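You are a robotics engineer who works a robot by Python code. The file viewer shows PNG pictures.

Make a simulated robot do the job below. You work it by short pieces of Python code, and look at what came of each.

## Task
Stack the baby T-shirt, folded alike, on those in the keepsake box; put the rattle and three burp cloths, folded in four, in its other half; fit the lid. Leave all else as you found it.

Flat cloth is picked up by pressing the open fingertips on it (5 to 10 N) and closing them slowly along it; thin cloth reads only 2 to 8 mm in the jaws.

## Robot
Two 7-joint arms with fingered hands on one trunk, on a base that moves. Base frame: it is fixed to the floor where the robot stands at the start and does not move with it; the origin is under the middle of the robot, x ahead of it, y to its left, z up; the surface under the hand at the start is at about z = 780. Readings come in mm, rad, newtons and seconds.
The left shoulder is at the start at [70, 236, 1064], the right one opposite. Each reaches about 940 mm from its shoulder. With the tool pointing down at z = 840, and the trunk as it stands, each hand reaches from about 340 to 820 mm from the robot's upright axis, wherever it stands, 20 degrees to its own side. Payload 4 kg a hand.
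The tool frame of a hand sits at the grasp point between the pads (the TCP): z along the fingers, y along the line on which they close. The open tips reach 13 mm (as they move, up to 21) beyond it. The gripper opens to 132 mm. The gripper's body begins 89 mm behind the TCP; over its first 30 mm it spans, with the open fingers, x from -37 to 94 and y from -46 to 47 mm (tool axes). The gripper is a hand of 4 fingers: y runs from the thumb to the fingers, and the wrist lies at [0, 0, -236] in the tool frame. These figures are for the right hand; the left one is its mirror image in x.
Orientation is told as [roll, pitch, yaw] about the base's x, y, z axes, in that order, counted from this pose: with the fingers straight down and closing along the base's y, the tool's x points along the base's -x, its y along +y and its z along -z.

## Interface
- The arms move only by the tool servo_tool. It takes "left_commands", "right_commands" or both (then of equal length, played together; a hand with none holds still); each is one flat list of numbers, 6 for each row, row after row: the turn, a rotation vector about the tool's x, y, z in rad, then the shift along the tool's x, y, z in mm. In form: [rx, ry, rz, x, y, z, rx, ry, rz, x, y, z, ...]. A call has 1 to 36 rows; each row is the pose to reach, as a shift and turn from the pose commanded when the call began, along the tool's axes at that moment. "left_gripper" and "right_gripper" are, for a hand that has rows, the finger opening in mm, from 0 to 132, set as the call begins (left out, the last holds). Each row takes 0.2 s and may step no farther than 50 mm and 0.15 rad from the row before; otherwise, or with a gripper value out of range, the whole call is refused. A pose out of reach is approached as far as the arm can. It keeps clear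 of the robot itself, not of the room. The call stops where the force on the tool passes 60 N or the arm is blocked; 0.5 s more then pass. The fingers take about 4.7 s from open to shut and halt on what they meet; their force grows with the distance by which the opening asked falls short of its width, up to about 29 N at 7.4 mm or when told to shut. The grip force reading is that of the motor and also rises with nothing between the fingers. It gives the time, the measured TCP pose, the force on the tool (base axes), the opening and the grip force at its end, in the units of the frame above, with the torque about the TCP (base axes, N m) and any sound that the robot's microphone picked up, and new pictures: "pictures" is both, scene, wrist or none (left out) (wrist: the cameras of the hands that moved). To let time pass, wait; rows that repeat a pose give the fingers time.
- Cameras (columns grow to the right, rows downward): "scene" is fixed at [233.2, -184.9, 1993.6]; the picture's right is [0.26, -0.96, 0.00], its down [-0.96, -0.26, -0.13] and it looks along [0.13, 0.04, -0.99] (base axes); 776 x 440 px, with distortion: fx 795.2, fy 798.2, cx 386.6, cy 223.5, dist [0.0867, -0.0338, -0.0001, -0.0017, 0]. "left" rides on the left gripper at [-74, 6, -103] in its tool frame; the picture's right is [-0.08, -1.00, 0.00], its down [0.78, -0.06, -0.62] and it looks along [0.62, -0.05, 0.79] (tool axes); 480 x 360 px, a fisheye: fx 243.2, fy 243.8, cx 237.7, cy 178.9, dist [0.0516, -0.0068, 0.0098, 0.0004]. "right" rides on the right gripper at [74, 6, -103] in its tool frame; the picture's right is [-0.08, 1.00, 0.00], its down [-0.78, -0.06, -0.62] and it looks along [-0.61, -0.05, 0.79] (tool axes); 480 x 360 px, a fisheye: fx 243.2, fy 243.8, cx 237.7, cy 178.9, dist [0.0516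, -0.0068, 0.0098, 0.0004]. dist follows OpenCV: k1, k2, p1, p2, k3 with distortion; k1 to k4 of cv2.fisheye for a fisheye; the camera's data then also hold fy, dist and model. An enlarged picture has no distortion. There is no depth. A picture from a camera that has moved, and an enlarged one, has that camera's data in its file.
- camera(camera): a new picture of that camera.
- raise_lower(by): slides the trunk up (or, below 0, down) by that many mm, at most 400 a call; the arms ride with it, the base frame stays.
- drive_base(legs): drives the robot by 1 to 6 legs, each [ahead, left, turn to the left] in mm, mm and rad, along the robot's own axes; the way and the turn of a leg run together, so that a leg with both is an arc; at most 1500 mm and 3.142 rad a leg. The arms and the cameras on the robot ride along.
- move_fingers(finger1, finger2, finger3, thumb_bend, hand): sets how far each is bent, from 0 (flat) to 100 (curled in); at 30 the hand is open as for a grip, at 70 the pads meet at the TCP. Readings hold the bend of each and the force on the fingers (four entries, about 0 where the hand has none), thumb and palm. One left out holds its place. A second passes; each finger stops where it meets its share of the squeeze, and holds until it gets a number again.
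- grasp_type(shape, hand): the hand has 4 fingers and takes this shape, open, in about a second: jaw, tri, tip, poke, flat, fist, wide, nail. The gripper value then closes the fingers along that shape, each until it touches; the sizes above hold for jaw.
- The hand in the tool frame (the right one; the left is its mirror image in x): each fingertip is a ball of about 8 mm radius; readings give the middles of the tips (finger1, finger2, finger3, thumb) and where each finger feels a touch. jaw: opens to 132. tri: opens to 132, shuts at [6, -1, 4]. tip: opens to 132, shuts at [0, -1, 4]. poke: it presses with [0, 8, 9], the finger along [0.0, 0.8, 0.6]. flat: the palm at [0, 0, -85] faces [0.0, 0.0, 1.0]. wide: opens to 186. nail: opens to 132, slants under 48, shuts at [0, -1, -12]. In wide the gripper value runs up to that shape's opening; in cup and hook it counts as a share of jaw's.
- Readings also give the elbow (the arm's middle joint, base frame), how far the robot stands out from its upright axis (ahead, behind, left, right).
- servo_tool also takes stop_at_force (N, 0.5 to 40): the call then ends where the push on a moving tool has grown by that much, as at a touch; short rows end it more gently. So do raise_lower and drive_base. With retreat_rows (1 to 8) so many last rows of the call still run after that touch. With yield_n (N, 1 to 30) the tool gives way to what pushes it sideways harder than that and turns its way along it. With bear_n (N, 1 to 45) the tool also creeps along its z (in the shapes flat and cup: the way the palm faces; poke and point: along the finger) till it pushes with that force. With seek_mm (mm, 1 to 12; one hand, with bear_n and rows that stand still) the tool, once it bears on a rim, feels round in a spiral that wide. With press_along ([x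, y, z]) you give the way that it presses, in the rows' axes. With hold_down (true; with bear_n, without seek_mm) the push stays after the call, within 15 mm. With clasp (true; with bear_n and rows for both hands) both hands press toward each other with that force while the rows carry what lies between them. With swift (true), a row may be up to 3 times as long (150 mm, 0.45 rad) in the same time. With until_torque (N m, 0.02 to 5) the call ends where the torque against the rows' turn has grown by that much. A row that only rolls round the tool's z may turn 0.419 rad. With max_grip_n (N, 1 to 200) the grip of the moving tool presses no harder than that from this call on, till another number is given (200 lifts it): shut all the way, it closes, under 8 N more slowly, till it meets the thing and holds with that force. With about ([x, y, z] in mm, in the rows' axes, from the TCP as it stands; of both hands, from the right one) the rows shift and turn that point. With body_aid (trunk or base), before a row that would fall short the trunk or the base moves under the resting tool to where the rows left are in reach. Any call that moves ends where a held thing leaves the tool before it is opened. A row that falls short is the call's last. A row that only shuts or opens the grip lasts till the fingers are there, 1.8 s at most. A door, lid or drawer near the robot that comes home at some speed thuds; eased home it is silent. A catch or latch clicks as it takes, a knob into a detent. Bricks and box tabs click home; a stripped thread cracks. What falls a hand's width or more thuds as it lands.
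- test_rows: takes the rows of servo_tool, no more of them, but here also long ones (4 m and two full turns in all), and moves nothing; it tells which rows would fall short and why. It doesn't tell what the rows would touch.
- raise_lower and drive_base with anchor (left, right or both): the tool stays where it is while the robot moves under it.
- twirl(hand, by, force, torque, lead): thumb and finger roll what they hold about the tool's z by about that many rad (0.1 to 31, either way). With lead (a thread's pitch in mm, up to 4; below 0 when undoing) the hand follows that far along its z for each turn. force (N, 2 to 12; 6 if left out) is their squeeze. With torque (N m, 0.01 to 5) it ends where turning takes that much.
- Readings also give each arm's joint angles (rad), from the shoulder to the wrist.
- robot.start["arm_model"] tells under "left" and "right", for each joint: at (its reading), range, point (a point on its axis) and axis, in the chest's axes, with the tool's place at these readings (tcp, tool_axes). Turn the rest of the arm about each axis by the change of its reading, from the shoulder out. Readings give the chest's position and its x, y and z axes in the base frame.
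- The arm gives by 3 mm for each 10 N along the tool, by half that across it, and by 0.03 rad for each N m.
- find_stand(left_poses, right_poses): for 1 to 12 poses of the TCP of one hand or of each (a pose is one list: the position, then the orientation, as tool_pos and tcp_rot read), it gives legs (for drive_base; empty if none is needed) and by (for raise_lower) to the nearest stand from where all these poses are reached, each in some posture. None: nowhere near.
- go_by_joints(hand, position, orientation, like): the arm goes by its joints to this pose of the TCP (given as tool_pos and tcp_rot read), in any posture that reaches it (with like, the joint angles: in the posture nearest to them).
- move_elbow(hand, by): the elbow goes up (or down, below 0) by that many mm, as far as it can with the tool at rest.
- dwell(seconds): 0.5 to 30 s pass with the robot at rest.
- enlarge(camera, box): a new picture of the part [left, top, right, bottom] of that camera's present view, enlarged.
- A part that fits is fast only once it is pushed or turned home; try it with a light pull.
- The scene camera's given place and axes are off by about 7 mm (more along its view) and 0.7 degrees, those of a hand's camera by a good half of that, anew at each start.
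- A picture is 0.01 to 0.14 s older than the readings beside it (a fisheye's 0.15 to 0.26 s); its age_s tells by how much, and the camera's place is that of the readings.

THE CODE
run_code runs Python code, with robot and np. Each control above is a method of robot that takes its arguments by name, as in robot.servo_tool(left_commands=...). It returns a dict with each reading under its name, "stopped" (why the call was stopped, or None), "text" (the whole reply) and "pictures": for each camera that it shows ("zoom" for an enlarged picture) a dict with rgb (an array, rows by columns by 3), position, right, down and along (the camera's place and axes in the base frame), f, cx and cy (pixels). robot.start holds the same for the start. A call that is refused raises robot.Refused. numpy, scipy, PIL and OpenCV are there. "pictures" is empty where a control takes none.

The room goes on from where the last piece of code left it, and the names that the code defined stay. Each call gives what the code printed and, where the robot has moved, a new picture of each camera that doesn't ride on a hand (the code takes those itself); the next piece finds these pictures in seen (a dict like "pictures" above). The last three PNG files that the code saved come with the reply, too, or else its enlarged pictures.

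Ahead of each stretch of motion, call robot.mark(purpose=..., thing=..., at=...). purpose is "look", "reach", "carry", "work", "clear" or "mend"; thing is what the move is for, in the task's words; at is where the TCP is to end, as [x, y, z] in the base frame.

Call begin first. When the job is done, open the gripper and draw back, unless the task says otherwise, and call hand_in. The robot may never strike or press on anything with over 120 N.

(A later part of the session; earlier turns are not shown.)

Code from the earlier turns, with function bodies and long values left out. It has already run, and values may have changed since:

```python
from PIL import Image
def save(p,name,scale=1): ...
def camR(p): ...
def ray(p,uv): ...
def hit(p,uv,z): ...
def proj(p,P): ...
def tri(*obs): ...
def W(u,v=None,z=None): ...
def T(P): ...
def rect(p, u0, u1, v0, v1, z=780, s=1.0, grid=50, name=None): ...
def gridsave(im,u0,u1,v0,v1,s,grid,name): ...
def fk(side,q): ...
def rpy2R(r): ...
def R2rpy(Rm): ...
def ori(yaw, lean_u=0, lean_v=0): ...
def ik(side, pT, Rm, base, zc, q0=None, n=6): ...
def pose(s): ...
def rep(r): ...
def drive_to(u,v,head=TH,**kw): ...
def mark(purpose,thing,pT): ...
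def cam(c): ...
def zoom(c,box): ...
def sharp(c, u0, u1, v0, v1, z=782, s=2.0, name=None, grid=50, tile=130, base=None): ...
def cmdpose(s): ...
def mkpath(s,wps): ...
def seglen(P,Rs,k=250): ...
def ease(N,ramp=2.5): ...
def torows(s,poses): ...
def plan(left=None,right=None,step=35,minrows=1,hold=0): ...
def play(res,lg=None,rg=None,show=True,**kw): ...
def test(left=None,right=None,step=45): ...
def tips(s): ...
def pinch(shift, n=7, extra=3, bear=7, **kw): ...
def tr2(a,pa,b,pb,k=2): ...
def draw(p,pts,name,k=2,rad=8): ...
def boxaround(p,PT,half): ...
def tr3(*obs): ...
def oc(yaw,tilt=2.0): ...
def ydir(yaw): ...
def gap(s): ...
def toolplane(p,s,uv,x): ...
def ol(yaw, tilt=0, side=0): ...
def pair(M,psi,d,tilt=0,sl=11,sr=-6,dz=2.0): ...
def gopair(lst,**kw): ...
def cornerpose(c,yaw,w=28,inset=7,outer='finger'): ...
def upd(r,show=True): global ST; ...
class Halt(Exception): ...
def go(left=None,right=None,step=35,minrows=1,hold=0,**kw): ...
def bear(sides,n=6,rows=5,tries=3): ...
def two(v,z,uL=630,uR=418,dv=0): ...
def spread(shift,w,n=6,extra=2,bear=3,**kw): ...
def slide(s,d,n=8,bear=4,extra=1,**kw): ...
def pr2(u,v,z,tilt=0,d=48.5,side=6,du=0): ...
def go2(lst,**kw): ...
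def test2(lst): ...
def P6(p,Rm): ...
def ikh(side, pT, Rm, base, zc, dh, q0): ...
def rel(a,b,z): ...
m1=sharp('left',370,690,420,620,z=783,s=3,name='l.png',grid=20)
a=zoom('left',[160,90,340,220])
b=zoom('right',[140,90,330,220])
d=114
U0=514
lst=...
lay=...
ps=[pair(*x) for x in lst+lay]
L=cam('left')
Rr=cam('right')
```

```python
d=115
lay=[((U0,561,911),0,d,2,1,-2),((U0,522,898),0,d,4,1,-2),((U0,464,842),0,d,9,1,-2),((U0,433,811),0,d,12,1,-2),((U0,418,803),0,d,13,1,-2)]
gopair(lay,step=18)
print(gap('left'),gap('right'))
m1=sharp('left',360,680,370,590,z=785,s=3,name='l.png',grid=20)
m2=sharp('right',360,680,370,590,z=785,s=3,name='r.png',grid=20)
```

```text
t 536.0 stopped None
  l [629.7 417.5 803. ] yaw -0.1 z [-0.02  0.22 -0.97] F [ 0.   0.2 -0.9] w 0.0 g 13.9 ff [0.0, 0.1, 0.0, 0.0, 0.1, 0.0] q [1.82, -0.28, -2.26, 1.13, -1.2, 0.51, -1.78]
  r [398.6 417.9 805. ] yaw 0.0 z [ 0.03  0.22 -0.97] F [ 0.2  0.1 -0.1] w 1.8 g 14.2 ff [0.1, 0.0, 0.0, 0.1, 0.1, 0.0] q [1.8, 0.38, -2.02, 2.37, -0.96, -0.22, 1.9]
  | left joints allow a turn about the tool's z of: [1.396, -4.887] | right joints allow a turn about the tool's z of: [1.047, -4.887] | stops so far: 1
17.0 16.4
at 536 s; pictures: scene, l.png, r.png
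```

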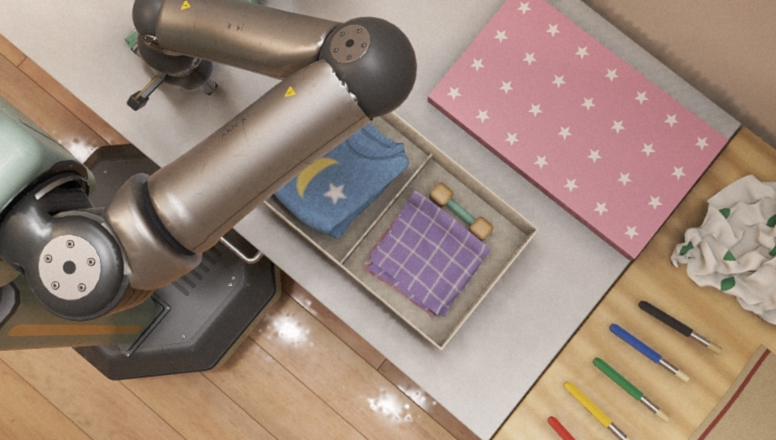

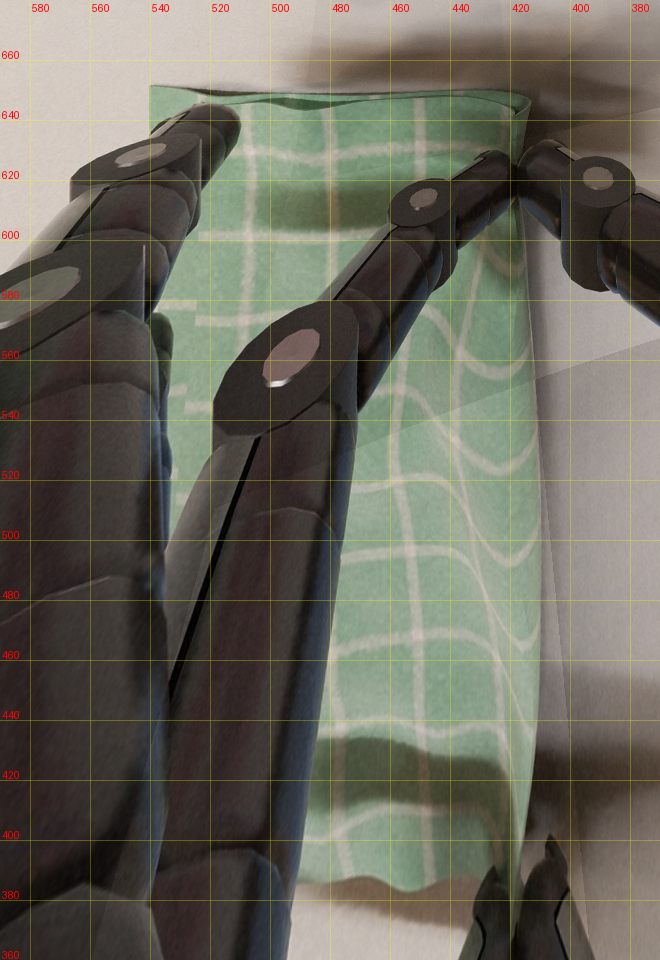

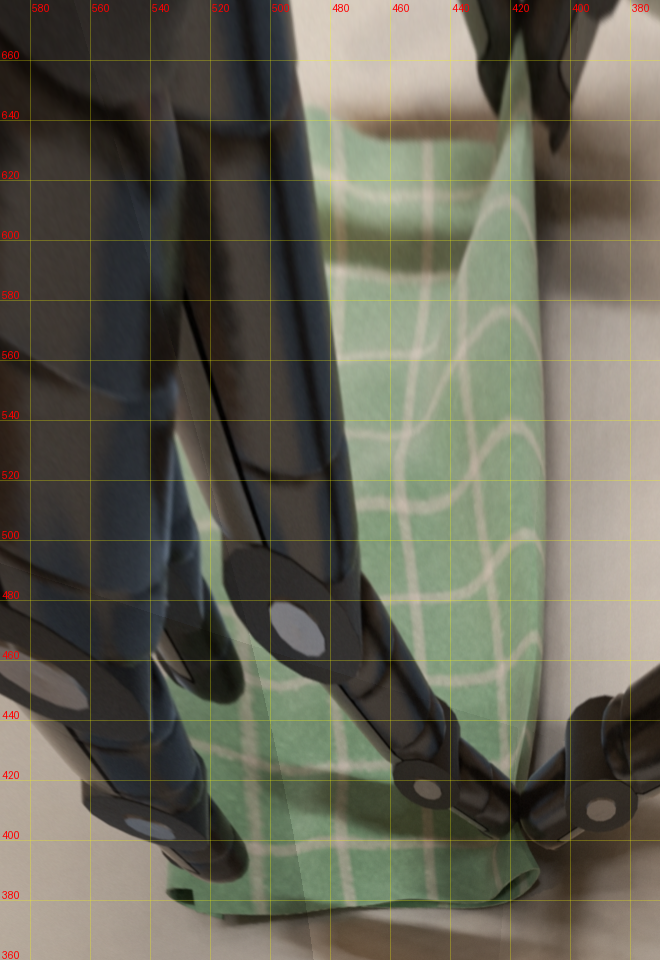

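```python
mark('reach','burp cloth (green)',(510,465,795))
gopair([((U0,402,803),0,d,11,1,-2)],lg=24,rg=24,minrows=4,hold=1,show=False)
lw=[((U0+d,402,836),ol(2,8,1)),((582,474,848),ori(45,3,5)),((510,512,836),ori(90,-0.6,6))]
rw=[((U0-d,401,838),ol(2,8,-2)),((450,400,848),ori(45,2,-5)),((508,422,838),ori(90,0.6,-6))]
go(left=lw,right=rw,lg=38,rg=38,step=22)
m1=sharp('left',350,670,370,570,z=786,s=3,name='l.png',grid=20)
m2=sharp('right',350,670,370,570,z=786,s=3,name='r.png',grid=20)
save(m1['p'],'z.png',2)
```

```text
t 542.5 stopped None
  l [509.8 511.8 835.9] yaw 90.0 z [ 0.01 -0.11 -0.99] F [ 0.2  0.1 -0.7] w 38.5 g 0.2 ff [0.0, 0.1, 0.1, 0.1, 0.0, 0.0] q [1.75, 0.5, -1.84, 2.07, -1.23, 0.04, -0.02]
  r [507.5 422.2 837.6] yaw 89.9 z [-0.01  0.1  -1.  ] F [ 0.1  0.1 -0.2] w 38.1 g 0.0 ff [0.0, 0.0, 0.0, 0.0, 0.1, 0.0] q [1.98, 0.26, -2.1, 2.01, -0.93, 0.18, 0.14]
  | left joints allow a turn about the tool's z of: [3.142, -2.967] | right joints allow a turn about the tool's z of: [2.967, -3.316] | stops so far: 1
at 543 s; pictures: scene, l.png, r.png, z.png
```

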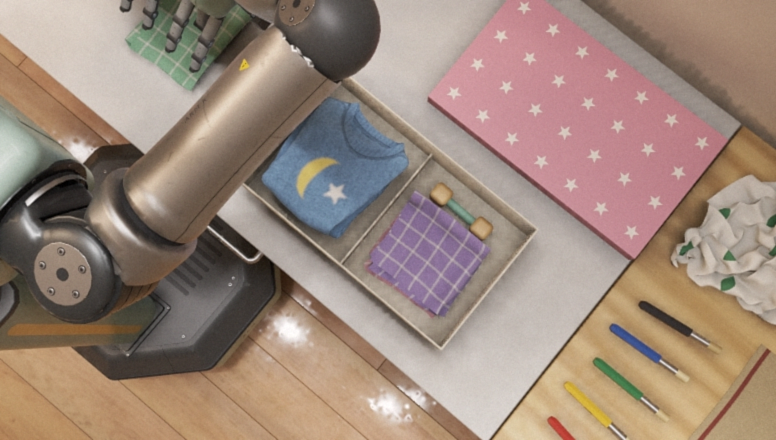

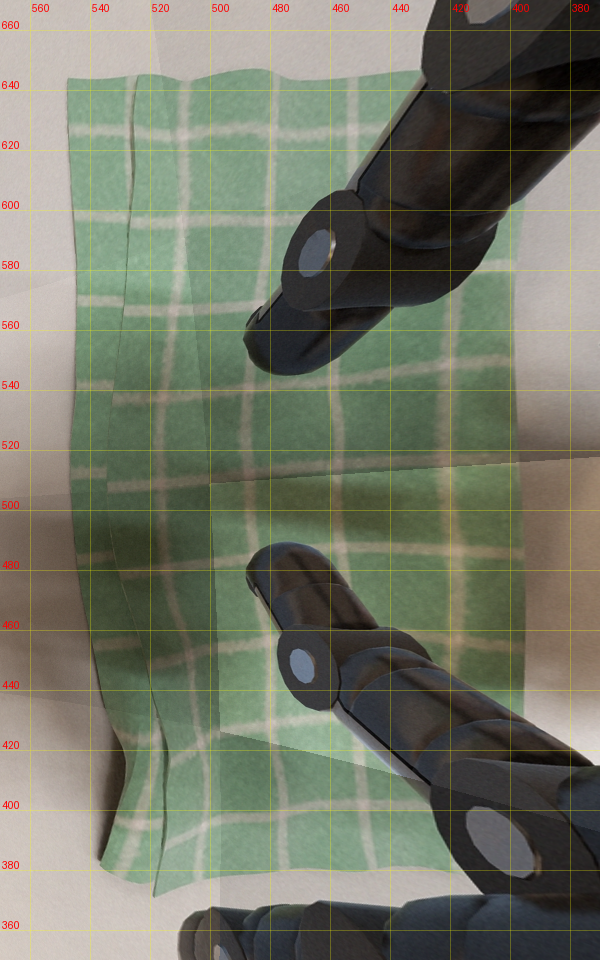

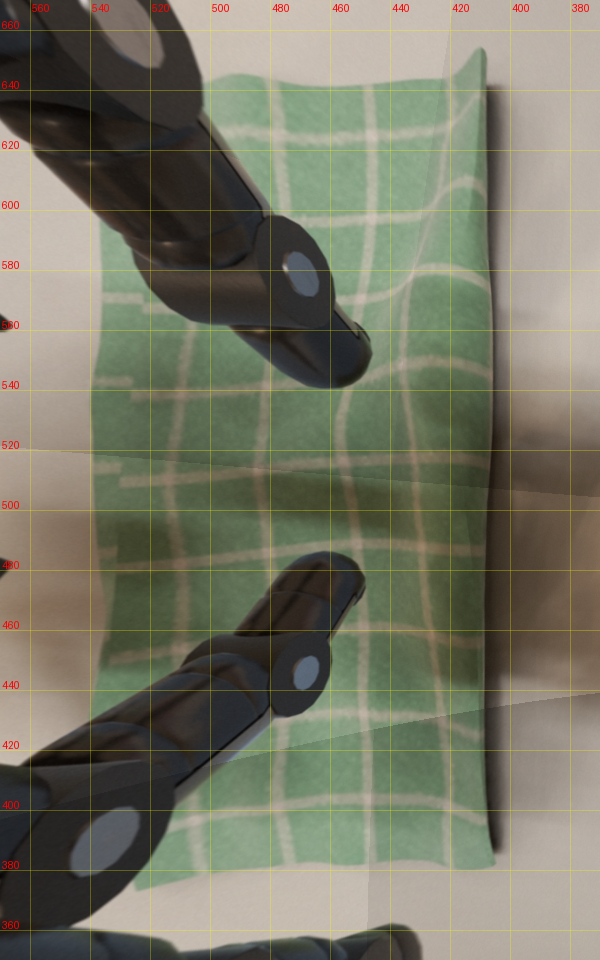

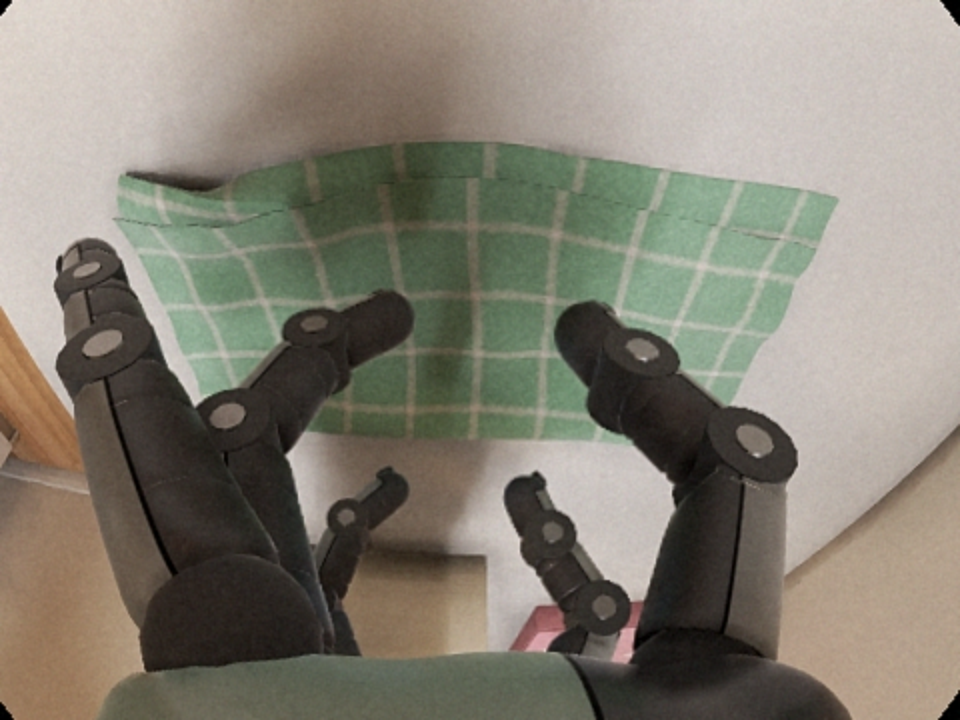

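```python
LL=ori(90,-1.0,5); RRr=ori(90,0.5,-5)
mark('reach','burp cloth (green)',(507,470,794))
go(left=[((506,515,816),LL),((505,515,798),LL)],right=[((508,425,818),RRr),((509,427,800),RRr)],step=14,show=False)
bear(['left','right'],8)
print(tips('left'),tips('right'))
mark('work','burp cloth (green)',(507,470,794))
pinch({'left':(0,0),'right':(0,0)},n=8,extra=3,bear=8)
print(gap('left'),gap('right'))
a=zoom('left',[160,70,340,220]); save(a,'l.png',2)
b=zoom('right',[140,80,330,220]); save(b,'r.png',2)
```

```text
t 545.4 stopped None
  l [504.3 514.2 792.3] yaw 90.3 z [ 0.01 -0.08 -1.  ] F [-1.2  1.5  9.7] w 38.9 g 0.1 ff [0.0, 0.0, 0.1, 0.1, 0.0, 0.0] q [1.67, 0.46, -1.89, 2.03, -1.2, -0.05, -0.03]
  r [508.7 427.9 795.4] yaw 90.3 z [-0.01  0.09 -1.  ] F [-0.2 -1.8  9.3] w 38.9 g 0.1 ff [0.0, 0.0, 0.0, 0.1, 3.7, 0.0] q [1.9, 0.21, -2.16, 1.95, -0.88, 0.12, 0.12]
  | left joints allow a turn about the tool's z of: [3.142, -2.967] | right joints allow a turn about the tool's z of: [2.967, -3.316] | stops so far: 1
[[402.04 538.02 801.06]
 [477.93 513.42 787.02]
 [402.32 491.91 805.36]
 [533.89 514.42 790.34]] [[405.84 403.47 805.47]
 [481.8  428.27 791.12]
 [407.21 449.31 810.49]
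 [537.71 428.72 792.65]]
t 550.0 stopped None
  l [505.6 513.3 792.4] yaw 90.3 z [ 0.02 -0.08 -1.  ] F [ 1.3 -0.4  7.6] w 3.3 g 14.4 ff [0.0, 0.0, 0.0, 0.1, 0.3, 0.0] q [1.67, 0.46, -1.89, 2.03, -1.2, -0.06, -0.03]
  r [509.7 429.  796. ] yaw 90.3 z [-0.01  0.1  -1.  ] F [0.4 1.1 8.3] w 0.0 g 13.5 ff [0.0, 0.1, 0.1, 0.0, 1.2, 0.0] q [1.9, 0.21, -2.16, 1.95, -0.88, 0.12, 0.11]
  | left joints allow a turn about the tool's z of: [3.142, -2.967] | right joints allow a turn about the tool's z of: [2.967, -3.316] | stops so far: 1
17.2 16.9
at 550 s; pictures: scene, l.png, r.png
```

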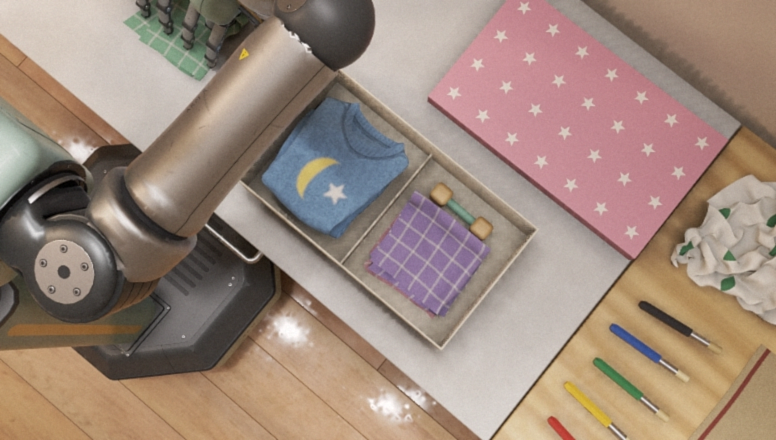

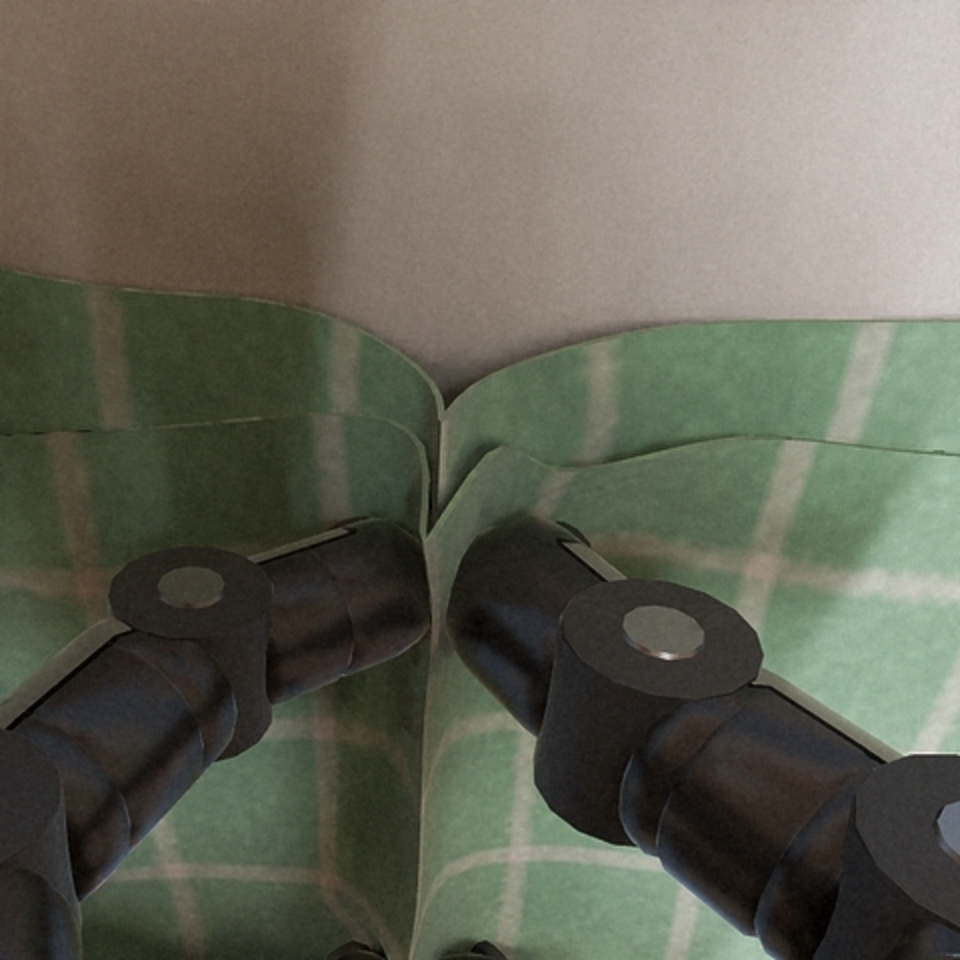

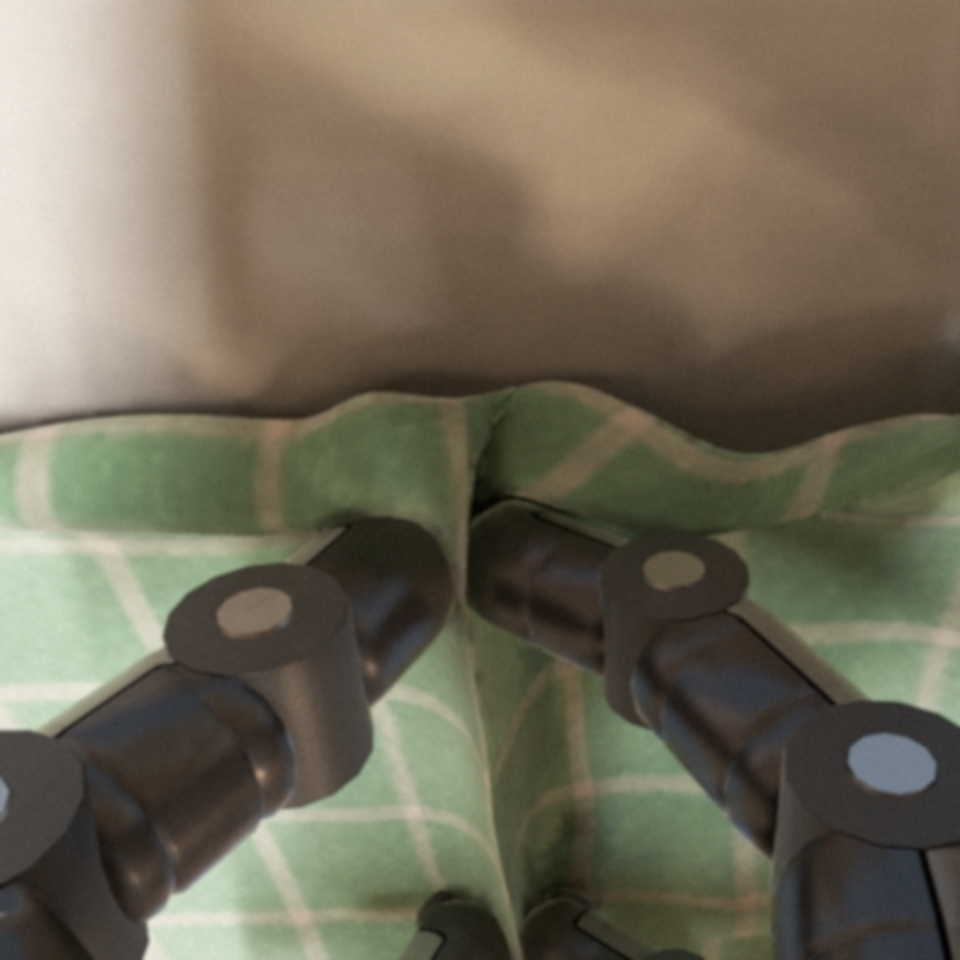

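```python
d=41.5
mark('carry','burp cloth (green)',(402,456,1014))
lst=[(507,471,832,0,d,5,2),(502,468,925,0,d,7,0),(458,460,998,0,d,7,0),(402,456,1014,0,d,7,0)]
test2(lst)
go2(lst,step=24,hold=1)
print(gap('left'),gap('right'))
L=cam('left'); Rr=cam('right'); save(L,'l.png',2); save(Rr,'r.png',2)
```

```text
every row is in reach
left fingertips at the last pose, as now bent (base frame): [[506.0, 345.0, 1006.0], [563.0, 295.0, 1008.0], [489.0, 303.0, 1011.0], [578.0, 288.0, 1009.0]]
right fingertips at the last pose, as now bent (base frame): [[455.0, 227.0, 1010.0], [531.0, 218.0, 1010.0], [474.0, 269.0, 1014.0], [547.0, 211.0, 1011.0]]
t 553.6 stopped None
  l [ 401.6  499.1 1012.3] yaw 89.8 z [-0.01 -0.12 -0.99] F [ 0.  -0.3 -0.3] w 3.3 g 14.3 ff [0.1, 0.0, 0.0, 0.0, 0.1, 0.0] q [2.22, 0.54, -1.64, 2.4, -1.18, 0.53, 0.41]
  r [ 401.5  414.9 1015.4] yaw 89.7 z [ 0.    0.11 -0.99] F [ 0.1  0.8 -0.2] w 0.0 g 14.0 ff [0.0, 0.0, 0.0, 0.0, 0.0, 0.0] q [2.35, 0.43, -1.76, 2.35, -1.03, 0.55, 0.48]
  | left joints allow a turn about the tool's z of: [3.316, -2.618] | right joints allow a turn about the tool's z of: [2.443, -3.491] | stops so far: 1
17.2 15.0
at 554 s; pictures: scene, l.png, r.png
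```

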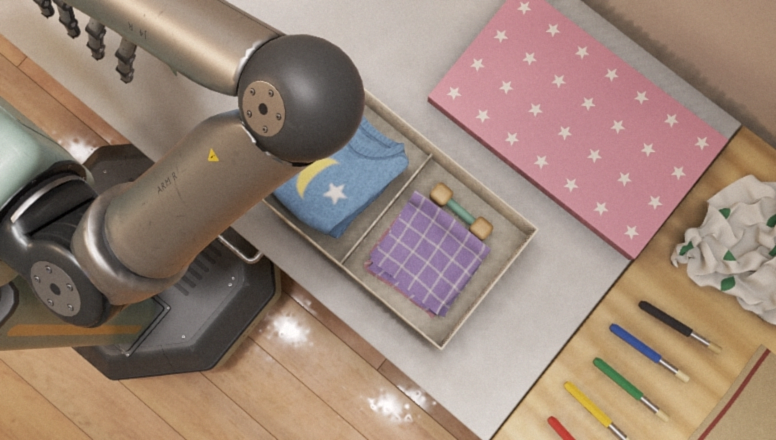

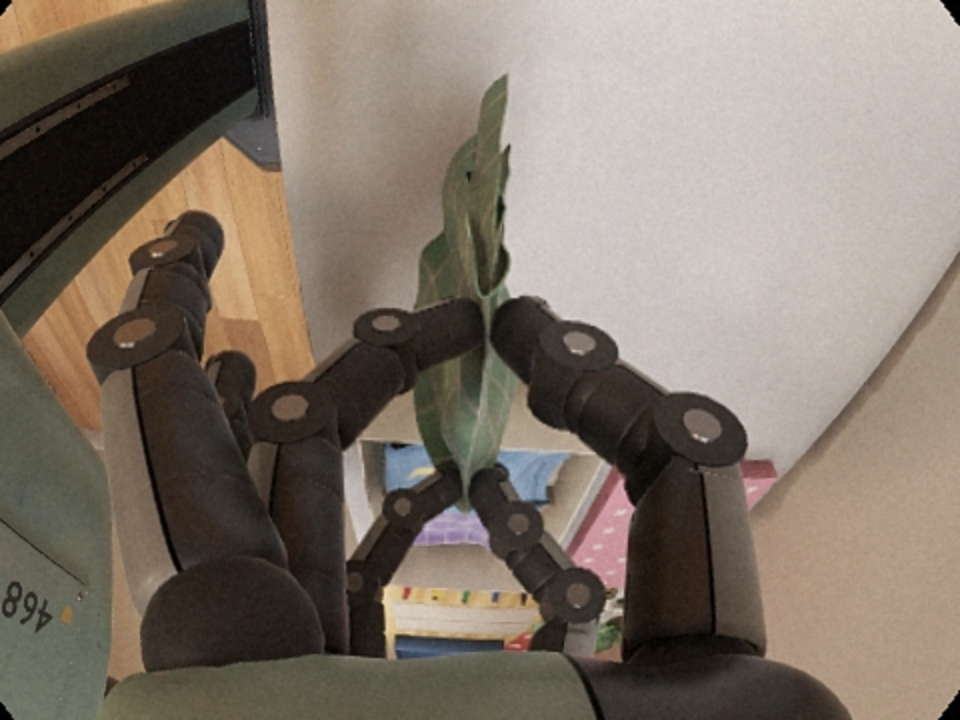

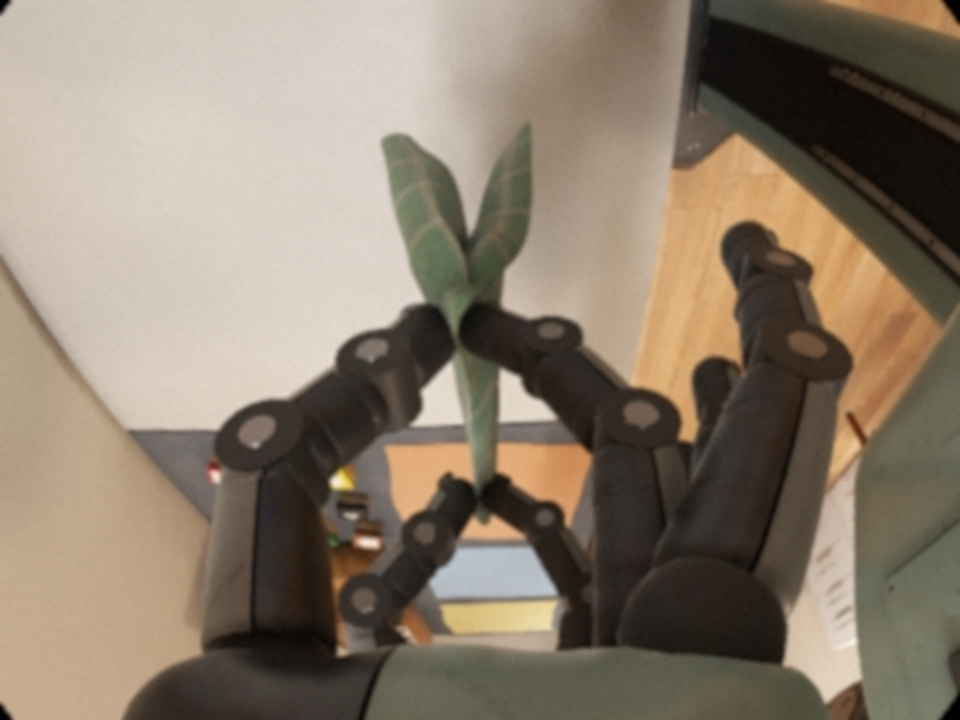

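```python
vm=-57
mark('carry','burp cloth (green)',(457,vm,836))
drive_to(-46,-73)
lst=[(268,vm,994,0,d,7),(268,vm,964,0,d,7),(328,vm,946,6,d,7),(388,vm,912,13,d,7),(428,vm,882,15,d,7)]
test2(lst+[(457,vm,836,12,d,7)])
go2(lst,step=20,hold=1)
print(gap('left'),gap('right'))
L=cam('left'); Rr=cam('right'); save(L,'l.png',2); save(Rr,'r.png',2)
```

```text
t 557.4 stopped None
  l [ 280.   -20.8 1012.2] yaw 89.4 z [-0.   -0.12 -0.99] F [ 0.   0.  -0.7] w 3.3 g 14.0 ff [0.1, 0.0, 0.1, 0.0, 0.0, 0.0] q [2.22, 0.53, -1.64, 2.4, -1.19, 0.53, 0.41]
  r [ 279.  -104.9 1015.4] yaw 89.2 z [ 0.    0.12 -0.99] F [-0.1  0.6 -0.2] w 0.0 g 14.3 ff [0.1, 0.0, 0.0, 0.1, 0.0, 0.0] q [2.35, 0.43, -1.76, 2.35, -1.03, 0.55, 0.48]
  | stops so far: 1
base [-49.61 -73.21   0.  ] -24.465297852086152 chest z 1164.0
every row is in reach
left fingertips at the last pose, as now bent (base frame): [[350.0, -147.0, 846.0], [403.0, -197.0, 834.0], [332.0, -189.0, 851.0], [419.0, -204.0, 831.0]]
right fingertips at the last pose, as now bent (base frame): [[299.0, -266.0, 849.0], [372.0, -273.0, 835.0], [317.0, -224.0, 854.0], [387.0, -279.0, 832.0]]
t 561.0 stopped None
  l [428.3 -15.  881.9] yaw 89.1 z [-0.25 -0.12 -0.96] F [ 0.1 -0.2 -0.4] w 3.1 g 13.6 ff [0.0, 0.0, 0.0, 0.0, 0.0, 0.0] q [1.91, 0.36, -1.98, 1.7, -1.18, 0.55, -0.23]
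  r [428.4 -97.8 884.4] yaw 90.9 z [-0.25  0.12 -0.96] F [-0.1  0.2 -0.3] w 0.0 g 13.7 ff [0.0, 0.0, 0.1, 0.0, 0.1, 0.0] q [2.0, 0.22, -2.11, 1.66, -1.0, 0.64, -0.11]
  | left joints allow a turn about the tool's z of: [2.967, -3.316] | right joints allow a turn about the tool's z of: [3.316, -3.142] | stops so far: 1
17.2 15.0
at 561 s; pictures: scene, l.png, r.png
```

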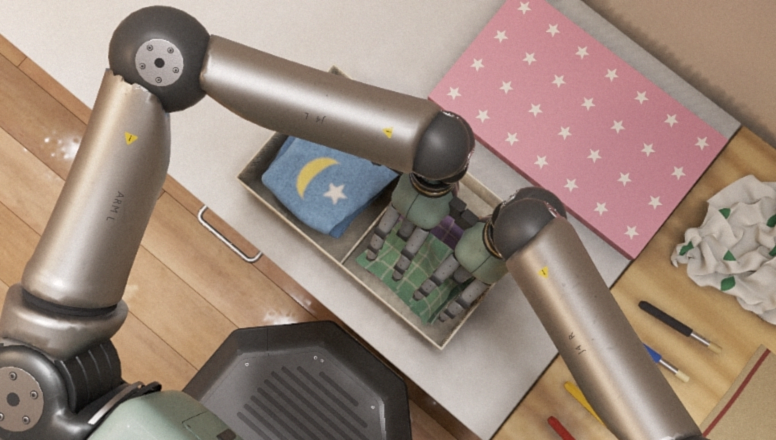

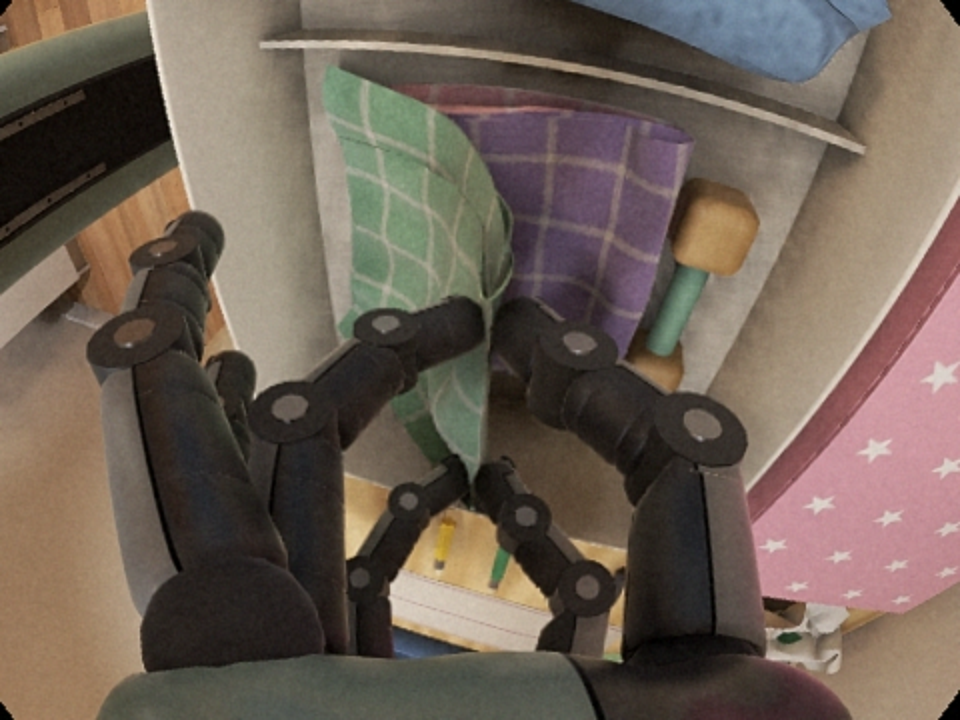

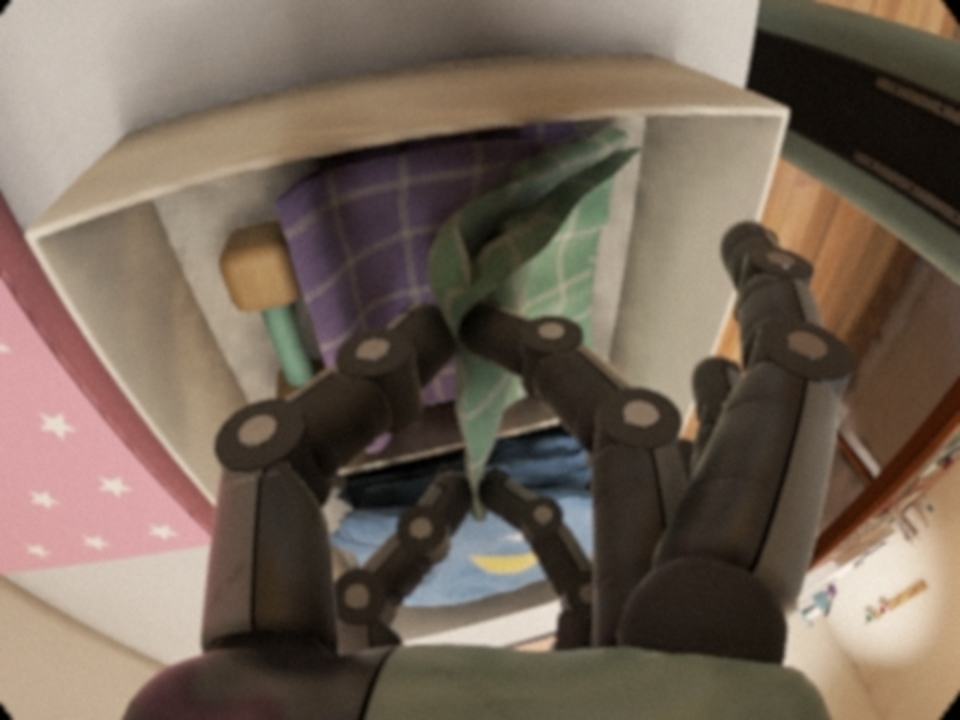

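```python
go2([(448,vm+1,858,14,d,7),(459,vm+1,836,11,d,7)],step=10,stop_at_force=4)
mark('clear','burp cloth (green)',(440,vm,915))
go2([(458,vm+1,836.5,11,d,7)],lg=20,rg=20,minrows=2,hold=3,show=False)
print(gap('left'),gap('right'))
go2([(454,vm+1,870,11,d,7),(442,vm+2,916,10,d+6,7)],step=20)
m1=sharp('left',300,560,-170,70,z=815,s=3.4,name='l.png',grid=50)
m2=sharp('right',300,560,-170,70,z=815,s=3.4,name='r.png',grid=50)
save(m2['p'],'z.png',2)
```

```text
t 567.5 stopped None
  l [458.6 -15.2 835.9] yaw 89.1 z [-0.2  -0.12 -0.97] F [ 0.1  0.3 -0.8] w 3.1 g 14.3 ff [0.0, 0.0, 0.0, 0.0, 0.0, 0.1] q [1.84, 0.33, -2.05, 1.61, -1.11, 0.46, -0.28]
  r [459.1 -97.4 838.2] yaw 91.0 z [-0.2   0.12 -0.97] F [-0.1 -0.2  0. ] w 0.0 g 13.8 ff [0.0, 0.0, 0.1, 0.0, 0.1, 0.1] q [1.93, 0.18, -2.18, 1.57, -0.93, 0.57, -0.16]
  | left joints allow a turn about the tool's z of: [2.967, -3.316] | right joints allow a turn about the tool's z of: [3.316, -3.142] | stops so far: 1
37.1 38.6
t 570.9 stopped None
  l [441.5  -7.2 916.1] yaw 89.3 z [-0.17 -0.12 -0.98] F [-0.4  0.2 -0.4] w 19.4 g 0.1 ff [0.0, 0.1, 0.0, 0.0, 0.1, 0.0] q [2.0, 0.4, -1.98, 1.74, -1.19, 0.54, -0.21]
  r [ 441.7 -102.7  918.4] yaw 90.5 z [-0.17  0.12 -0.98] F [-0.3  0.1 -0.5] w 21.8 g 0.1 ff [0.0, 0.0, 0.0, 0.0, 0.0, 0.0] q [2.09, 0.25, -2.11, 1.71, -0.99, 0.62, -0.09]
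  | left joints allow a turn about the tool's z of: [2.967, -3.316] | right joints allow a turn about the tool's z of: [3.142, -3.142] | stops so far: 1
at 571 s; pictures: scene, l.png, r.png, z.png
```

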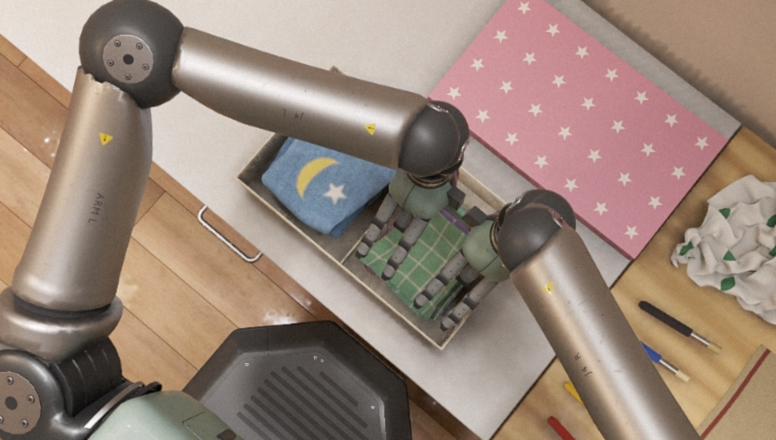

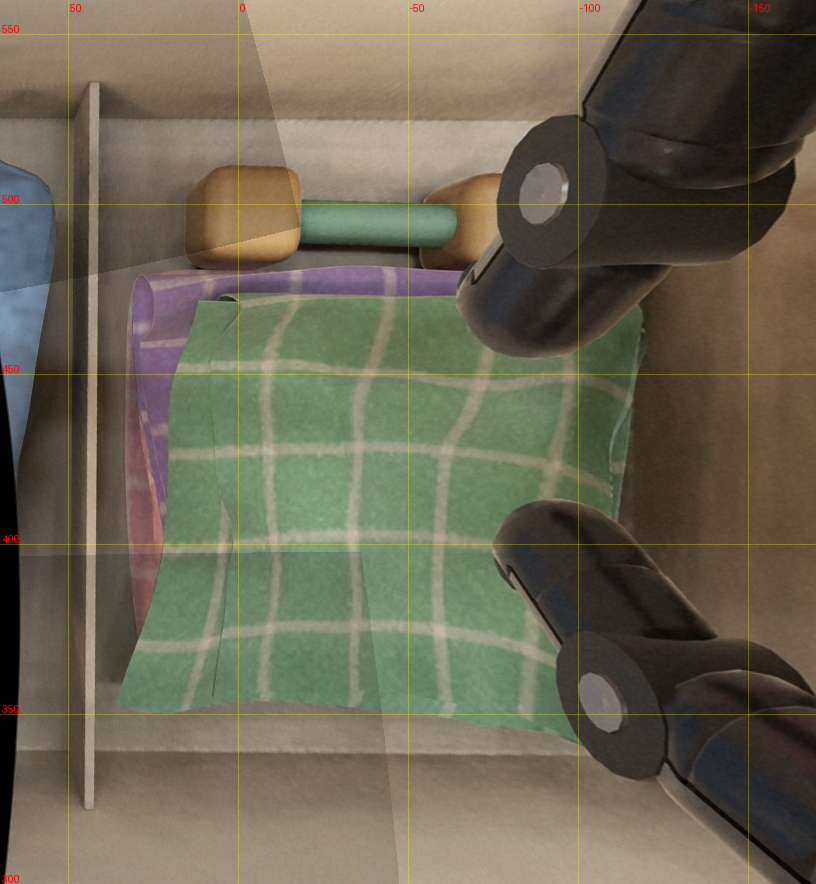

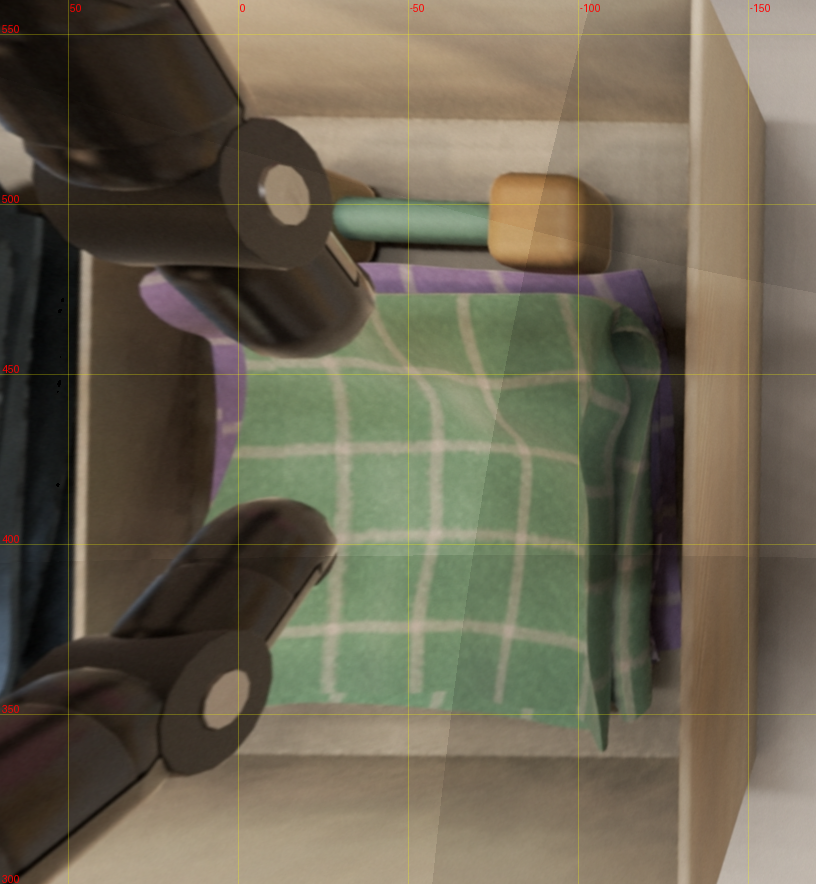

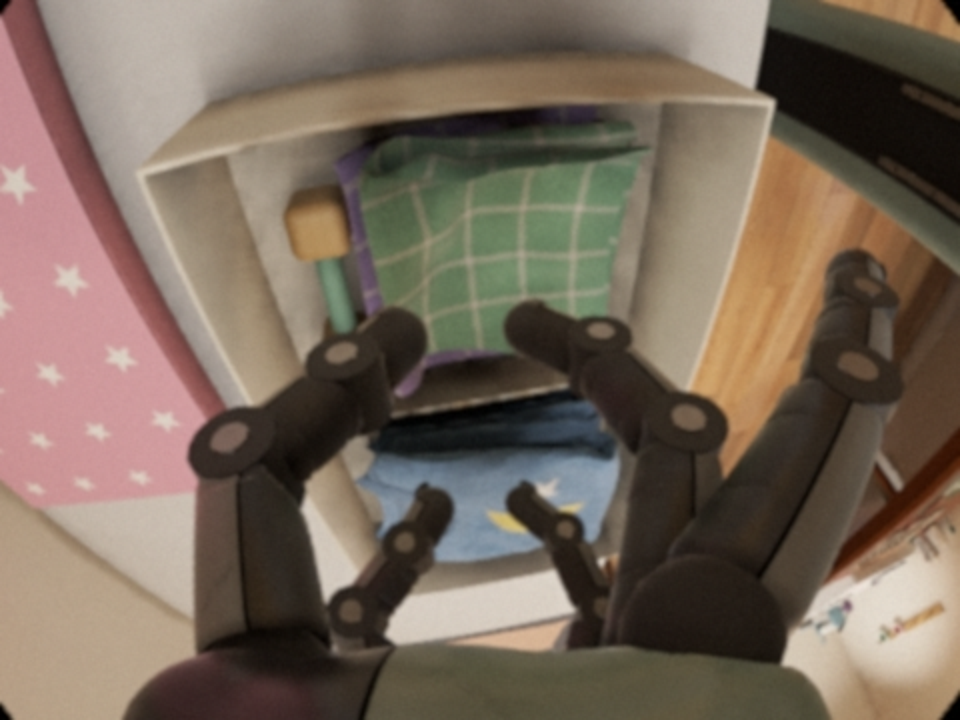

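```python
L=cam('left'); Rr=cam('right')
a=zoom('left',[160,130,340,250]); b=zoom('right',[165,45,335,190])
save(a,'l.png',2); save(b,'r.png',2); save(L,'z.png',2)
```

```text
at 571 s; pictures: l.png, r.png, z.png
```

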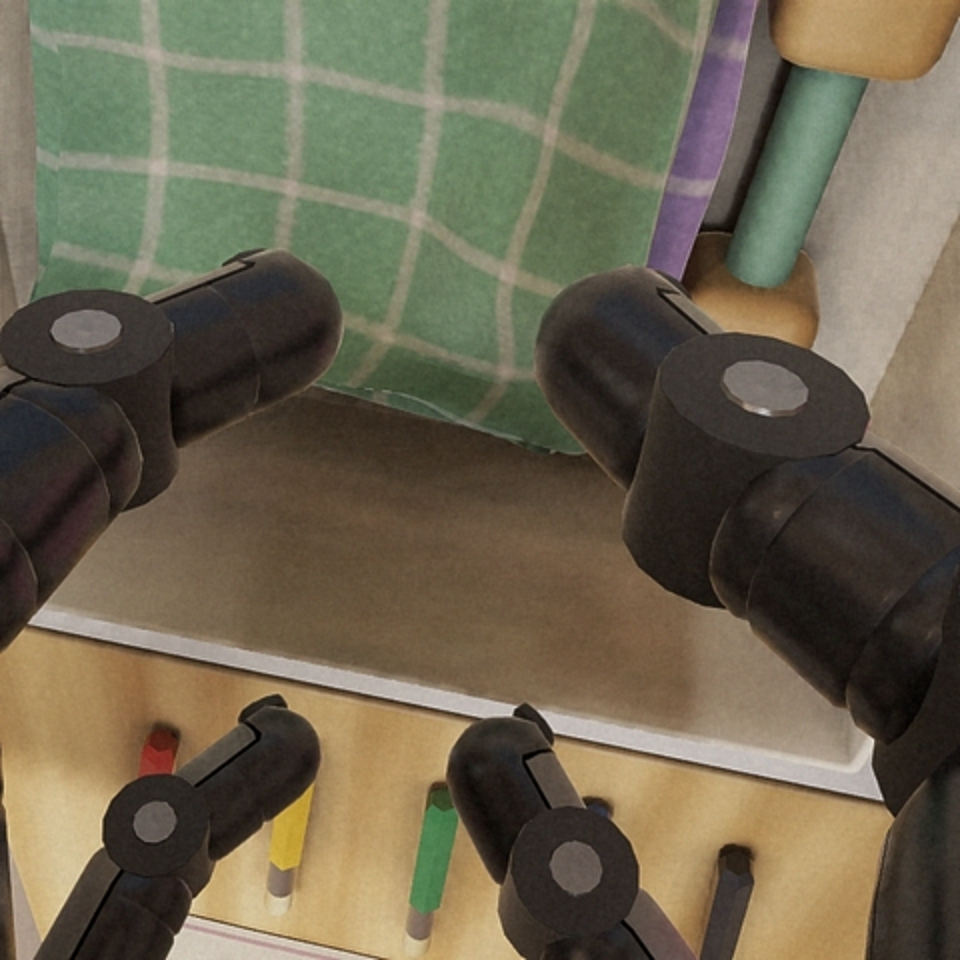

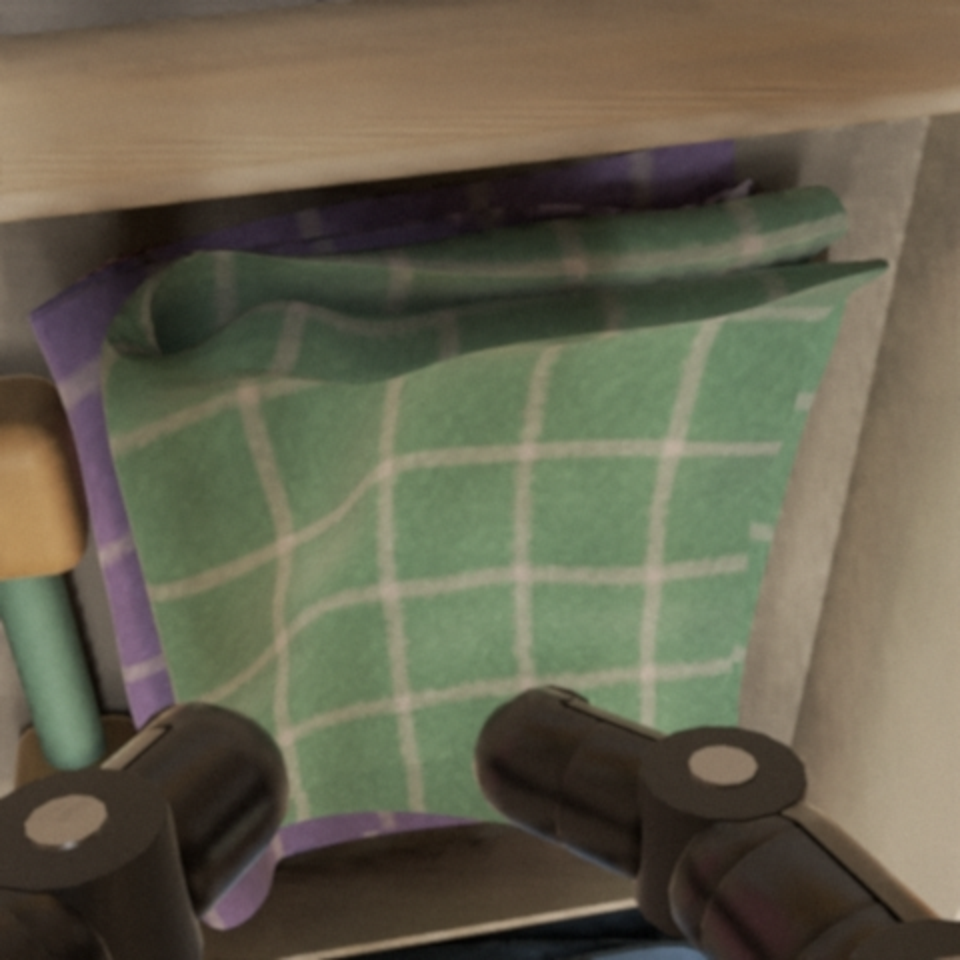

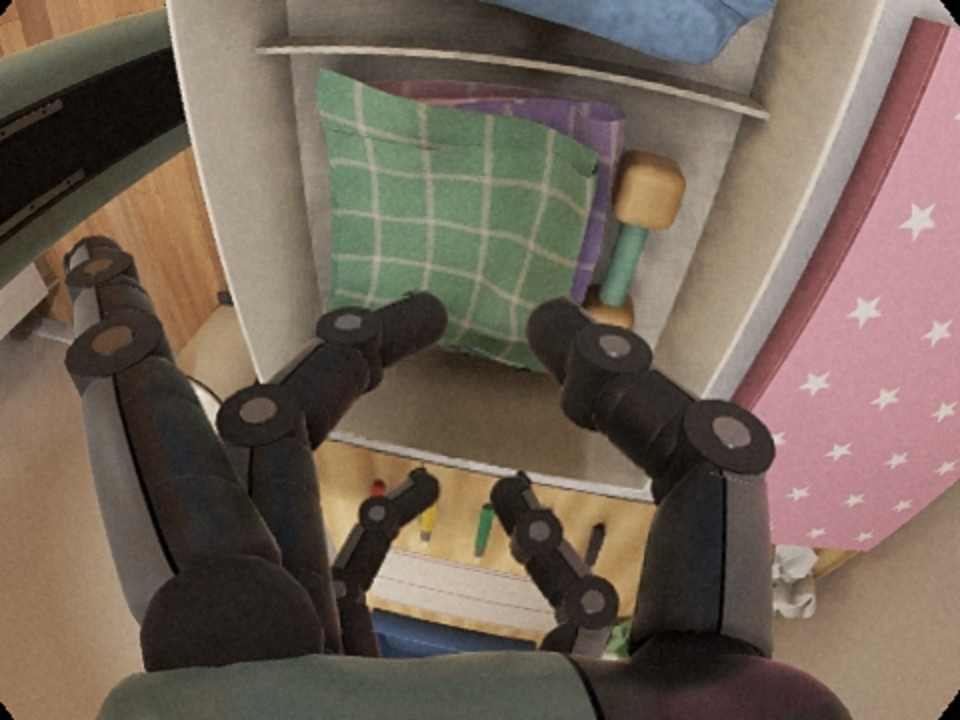

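```python
for la,rb in [((156,168),(675,448)),((290,188),(528,452)),((420,218),(388,464)),((510,272),(285,545)),((385,335),(398,382)),((506,377),(250,392)),((430,103),(390,592)),((143,270),(712,322)),((295,74),(522,574))]:
    print(tr2(a,la,b,rb))
```

```text
(array([367.8, -70.8, 799.5]), array([0.2, 0.2]))
(array([396.7, -72.8, 796. ]), array([0.1, 0.1]))
(array([425.1, -74.9, 796.3]), array([0.5, 0.5]))
(array([447.2, -71.5, 814.2]), array([0., 0.]))
(array([422.7, -97.2, 810.3]), array([0.8, 0.8]))
(array([ 449.4, -100.7,  813.4]), array([0.4, 0.4]))
(array([426.2, -46.4, 797.3]), array([0.4, 0.4]))
(array([364.1, -96.6, 803.1]), array([0.2, 0.2]))
(array([397.9, -45.1, 796.4]), array([0.1, 0.1]))
at 571 s; pictures: none, as the robot has not moved
```

```python
def corners(names,half=22,k=1):
    zs={}; ims=[]
    for n,(x,y) in names.items():
        z=zoom('scene',[x-half*1.76,y-half,x+half*1.76,y+half]); zs[n]=z
        h,w=z['rgb'].shape[:2]; ims.append(z['rgb'][:,(w-h)//2:(w-h)//2+h])
    return zs,ims
zb,ims=corners({'NL':(240,178),'NR':(441,345),'FR':(535,228),'FL':(334,70)})
print(zb['NL']['rgb'].shape)
Image.fromarray(np.vstack([np.hstack(ims[:2]),np.hstack(ims[2:])])).save('l.png')
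zl,ims=corners({'NL':(431,99),'NR':(632,255),'FR':(725,143),'FM':(600,45)})
Image.fromarray(np.vstack([np.hstack(ims[:2]),np.hstack(ims[2:])])).save('r.png')
m=sharp('scene',560,900,-420,130,z=805,s=1.8,name='z.png',grid=50)
```

```text
(443, 776, 3)
at 571 s; pictures: l.png, r.png, z.png
```

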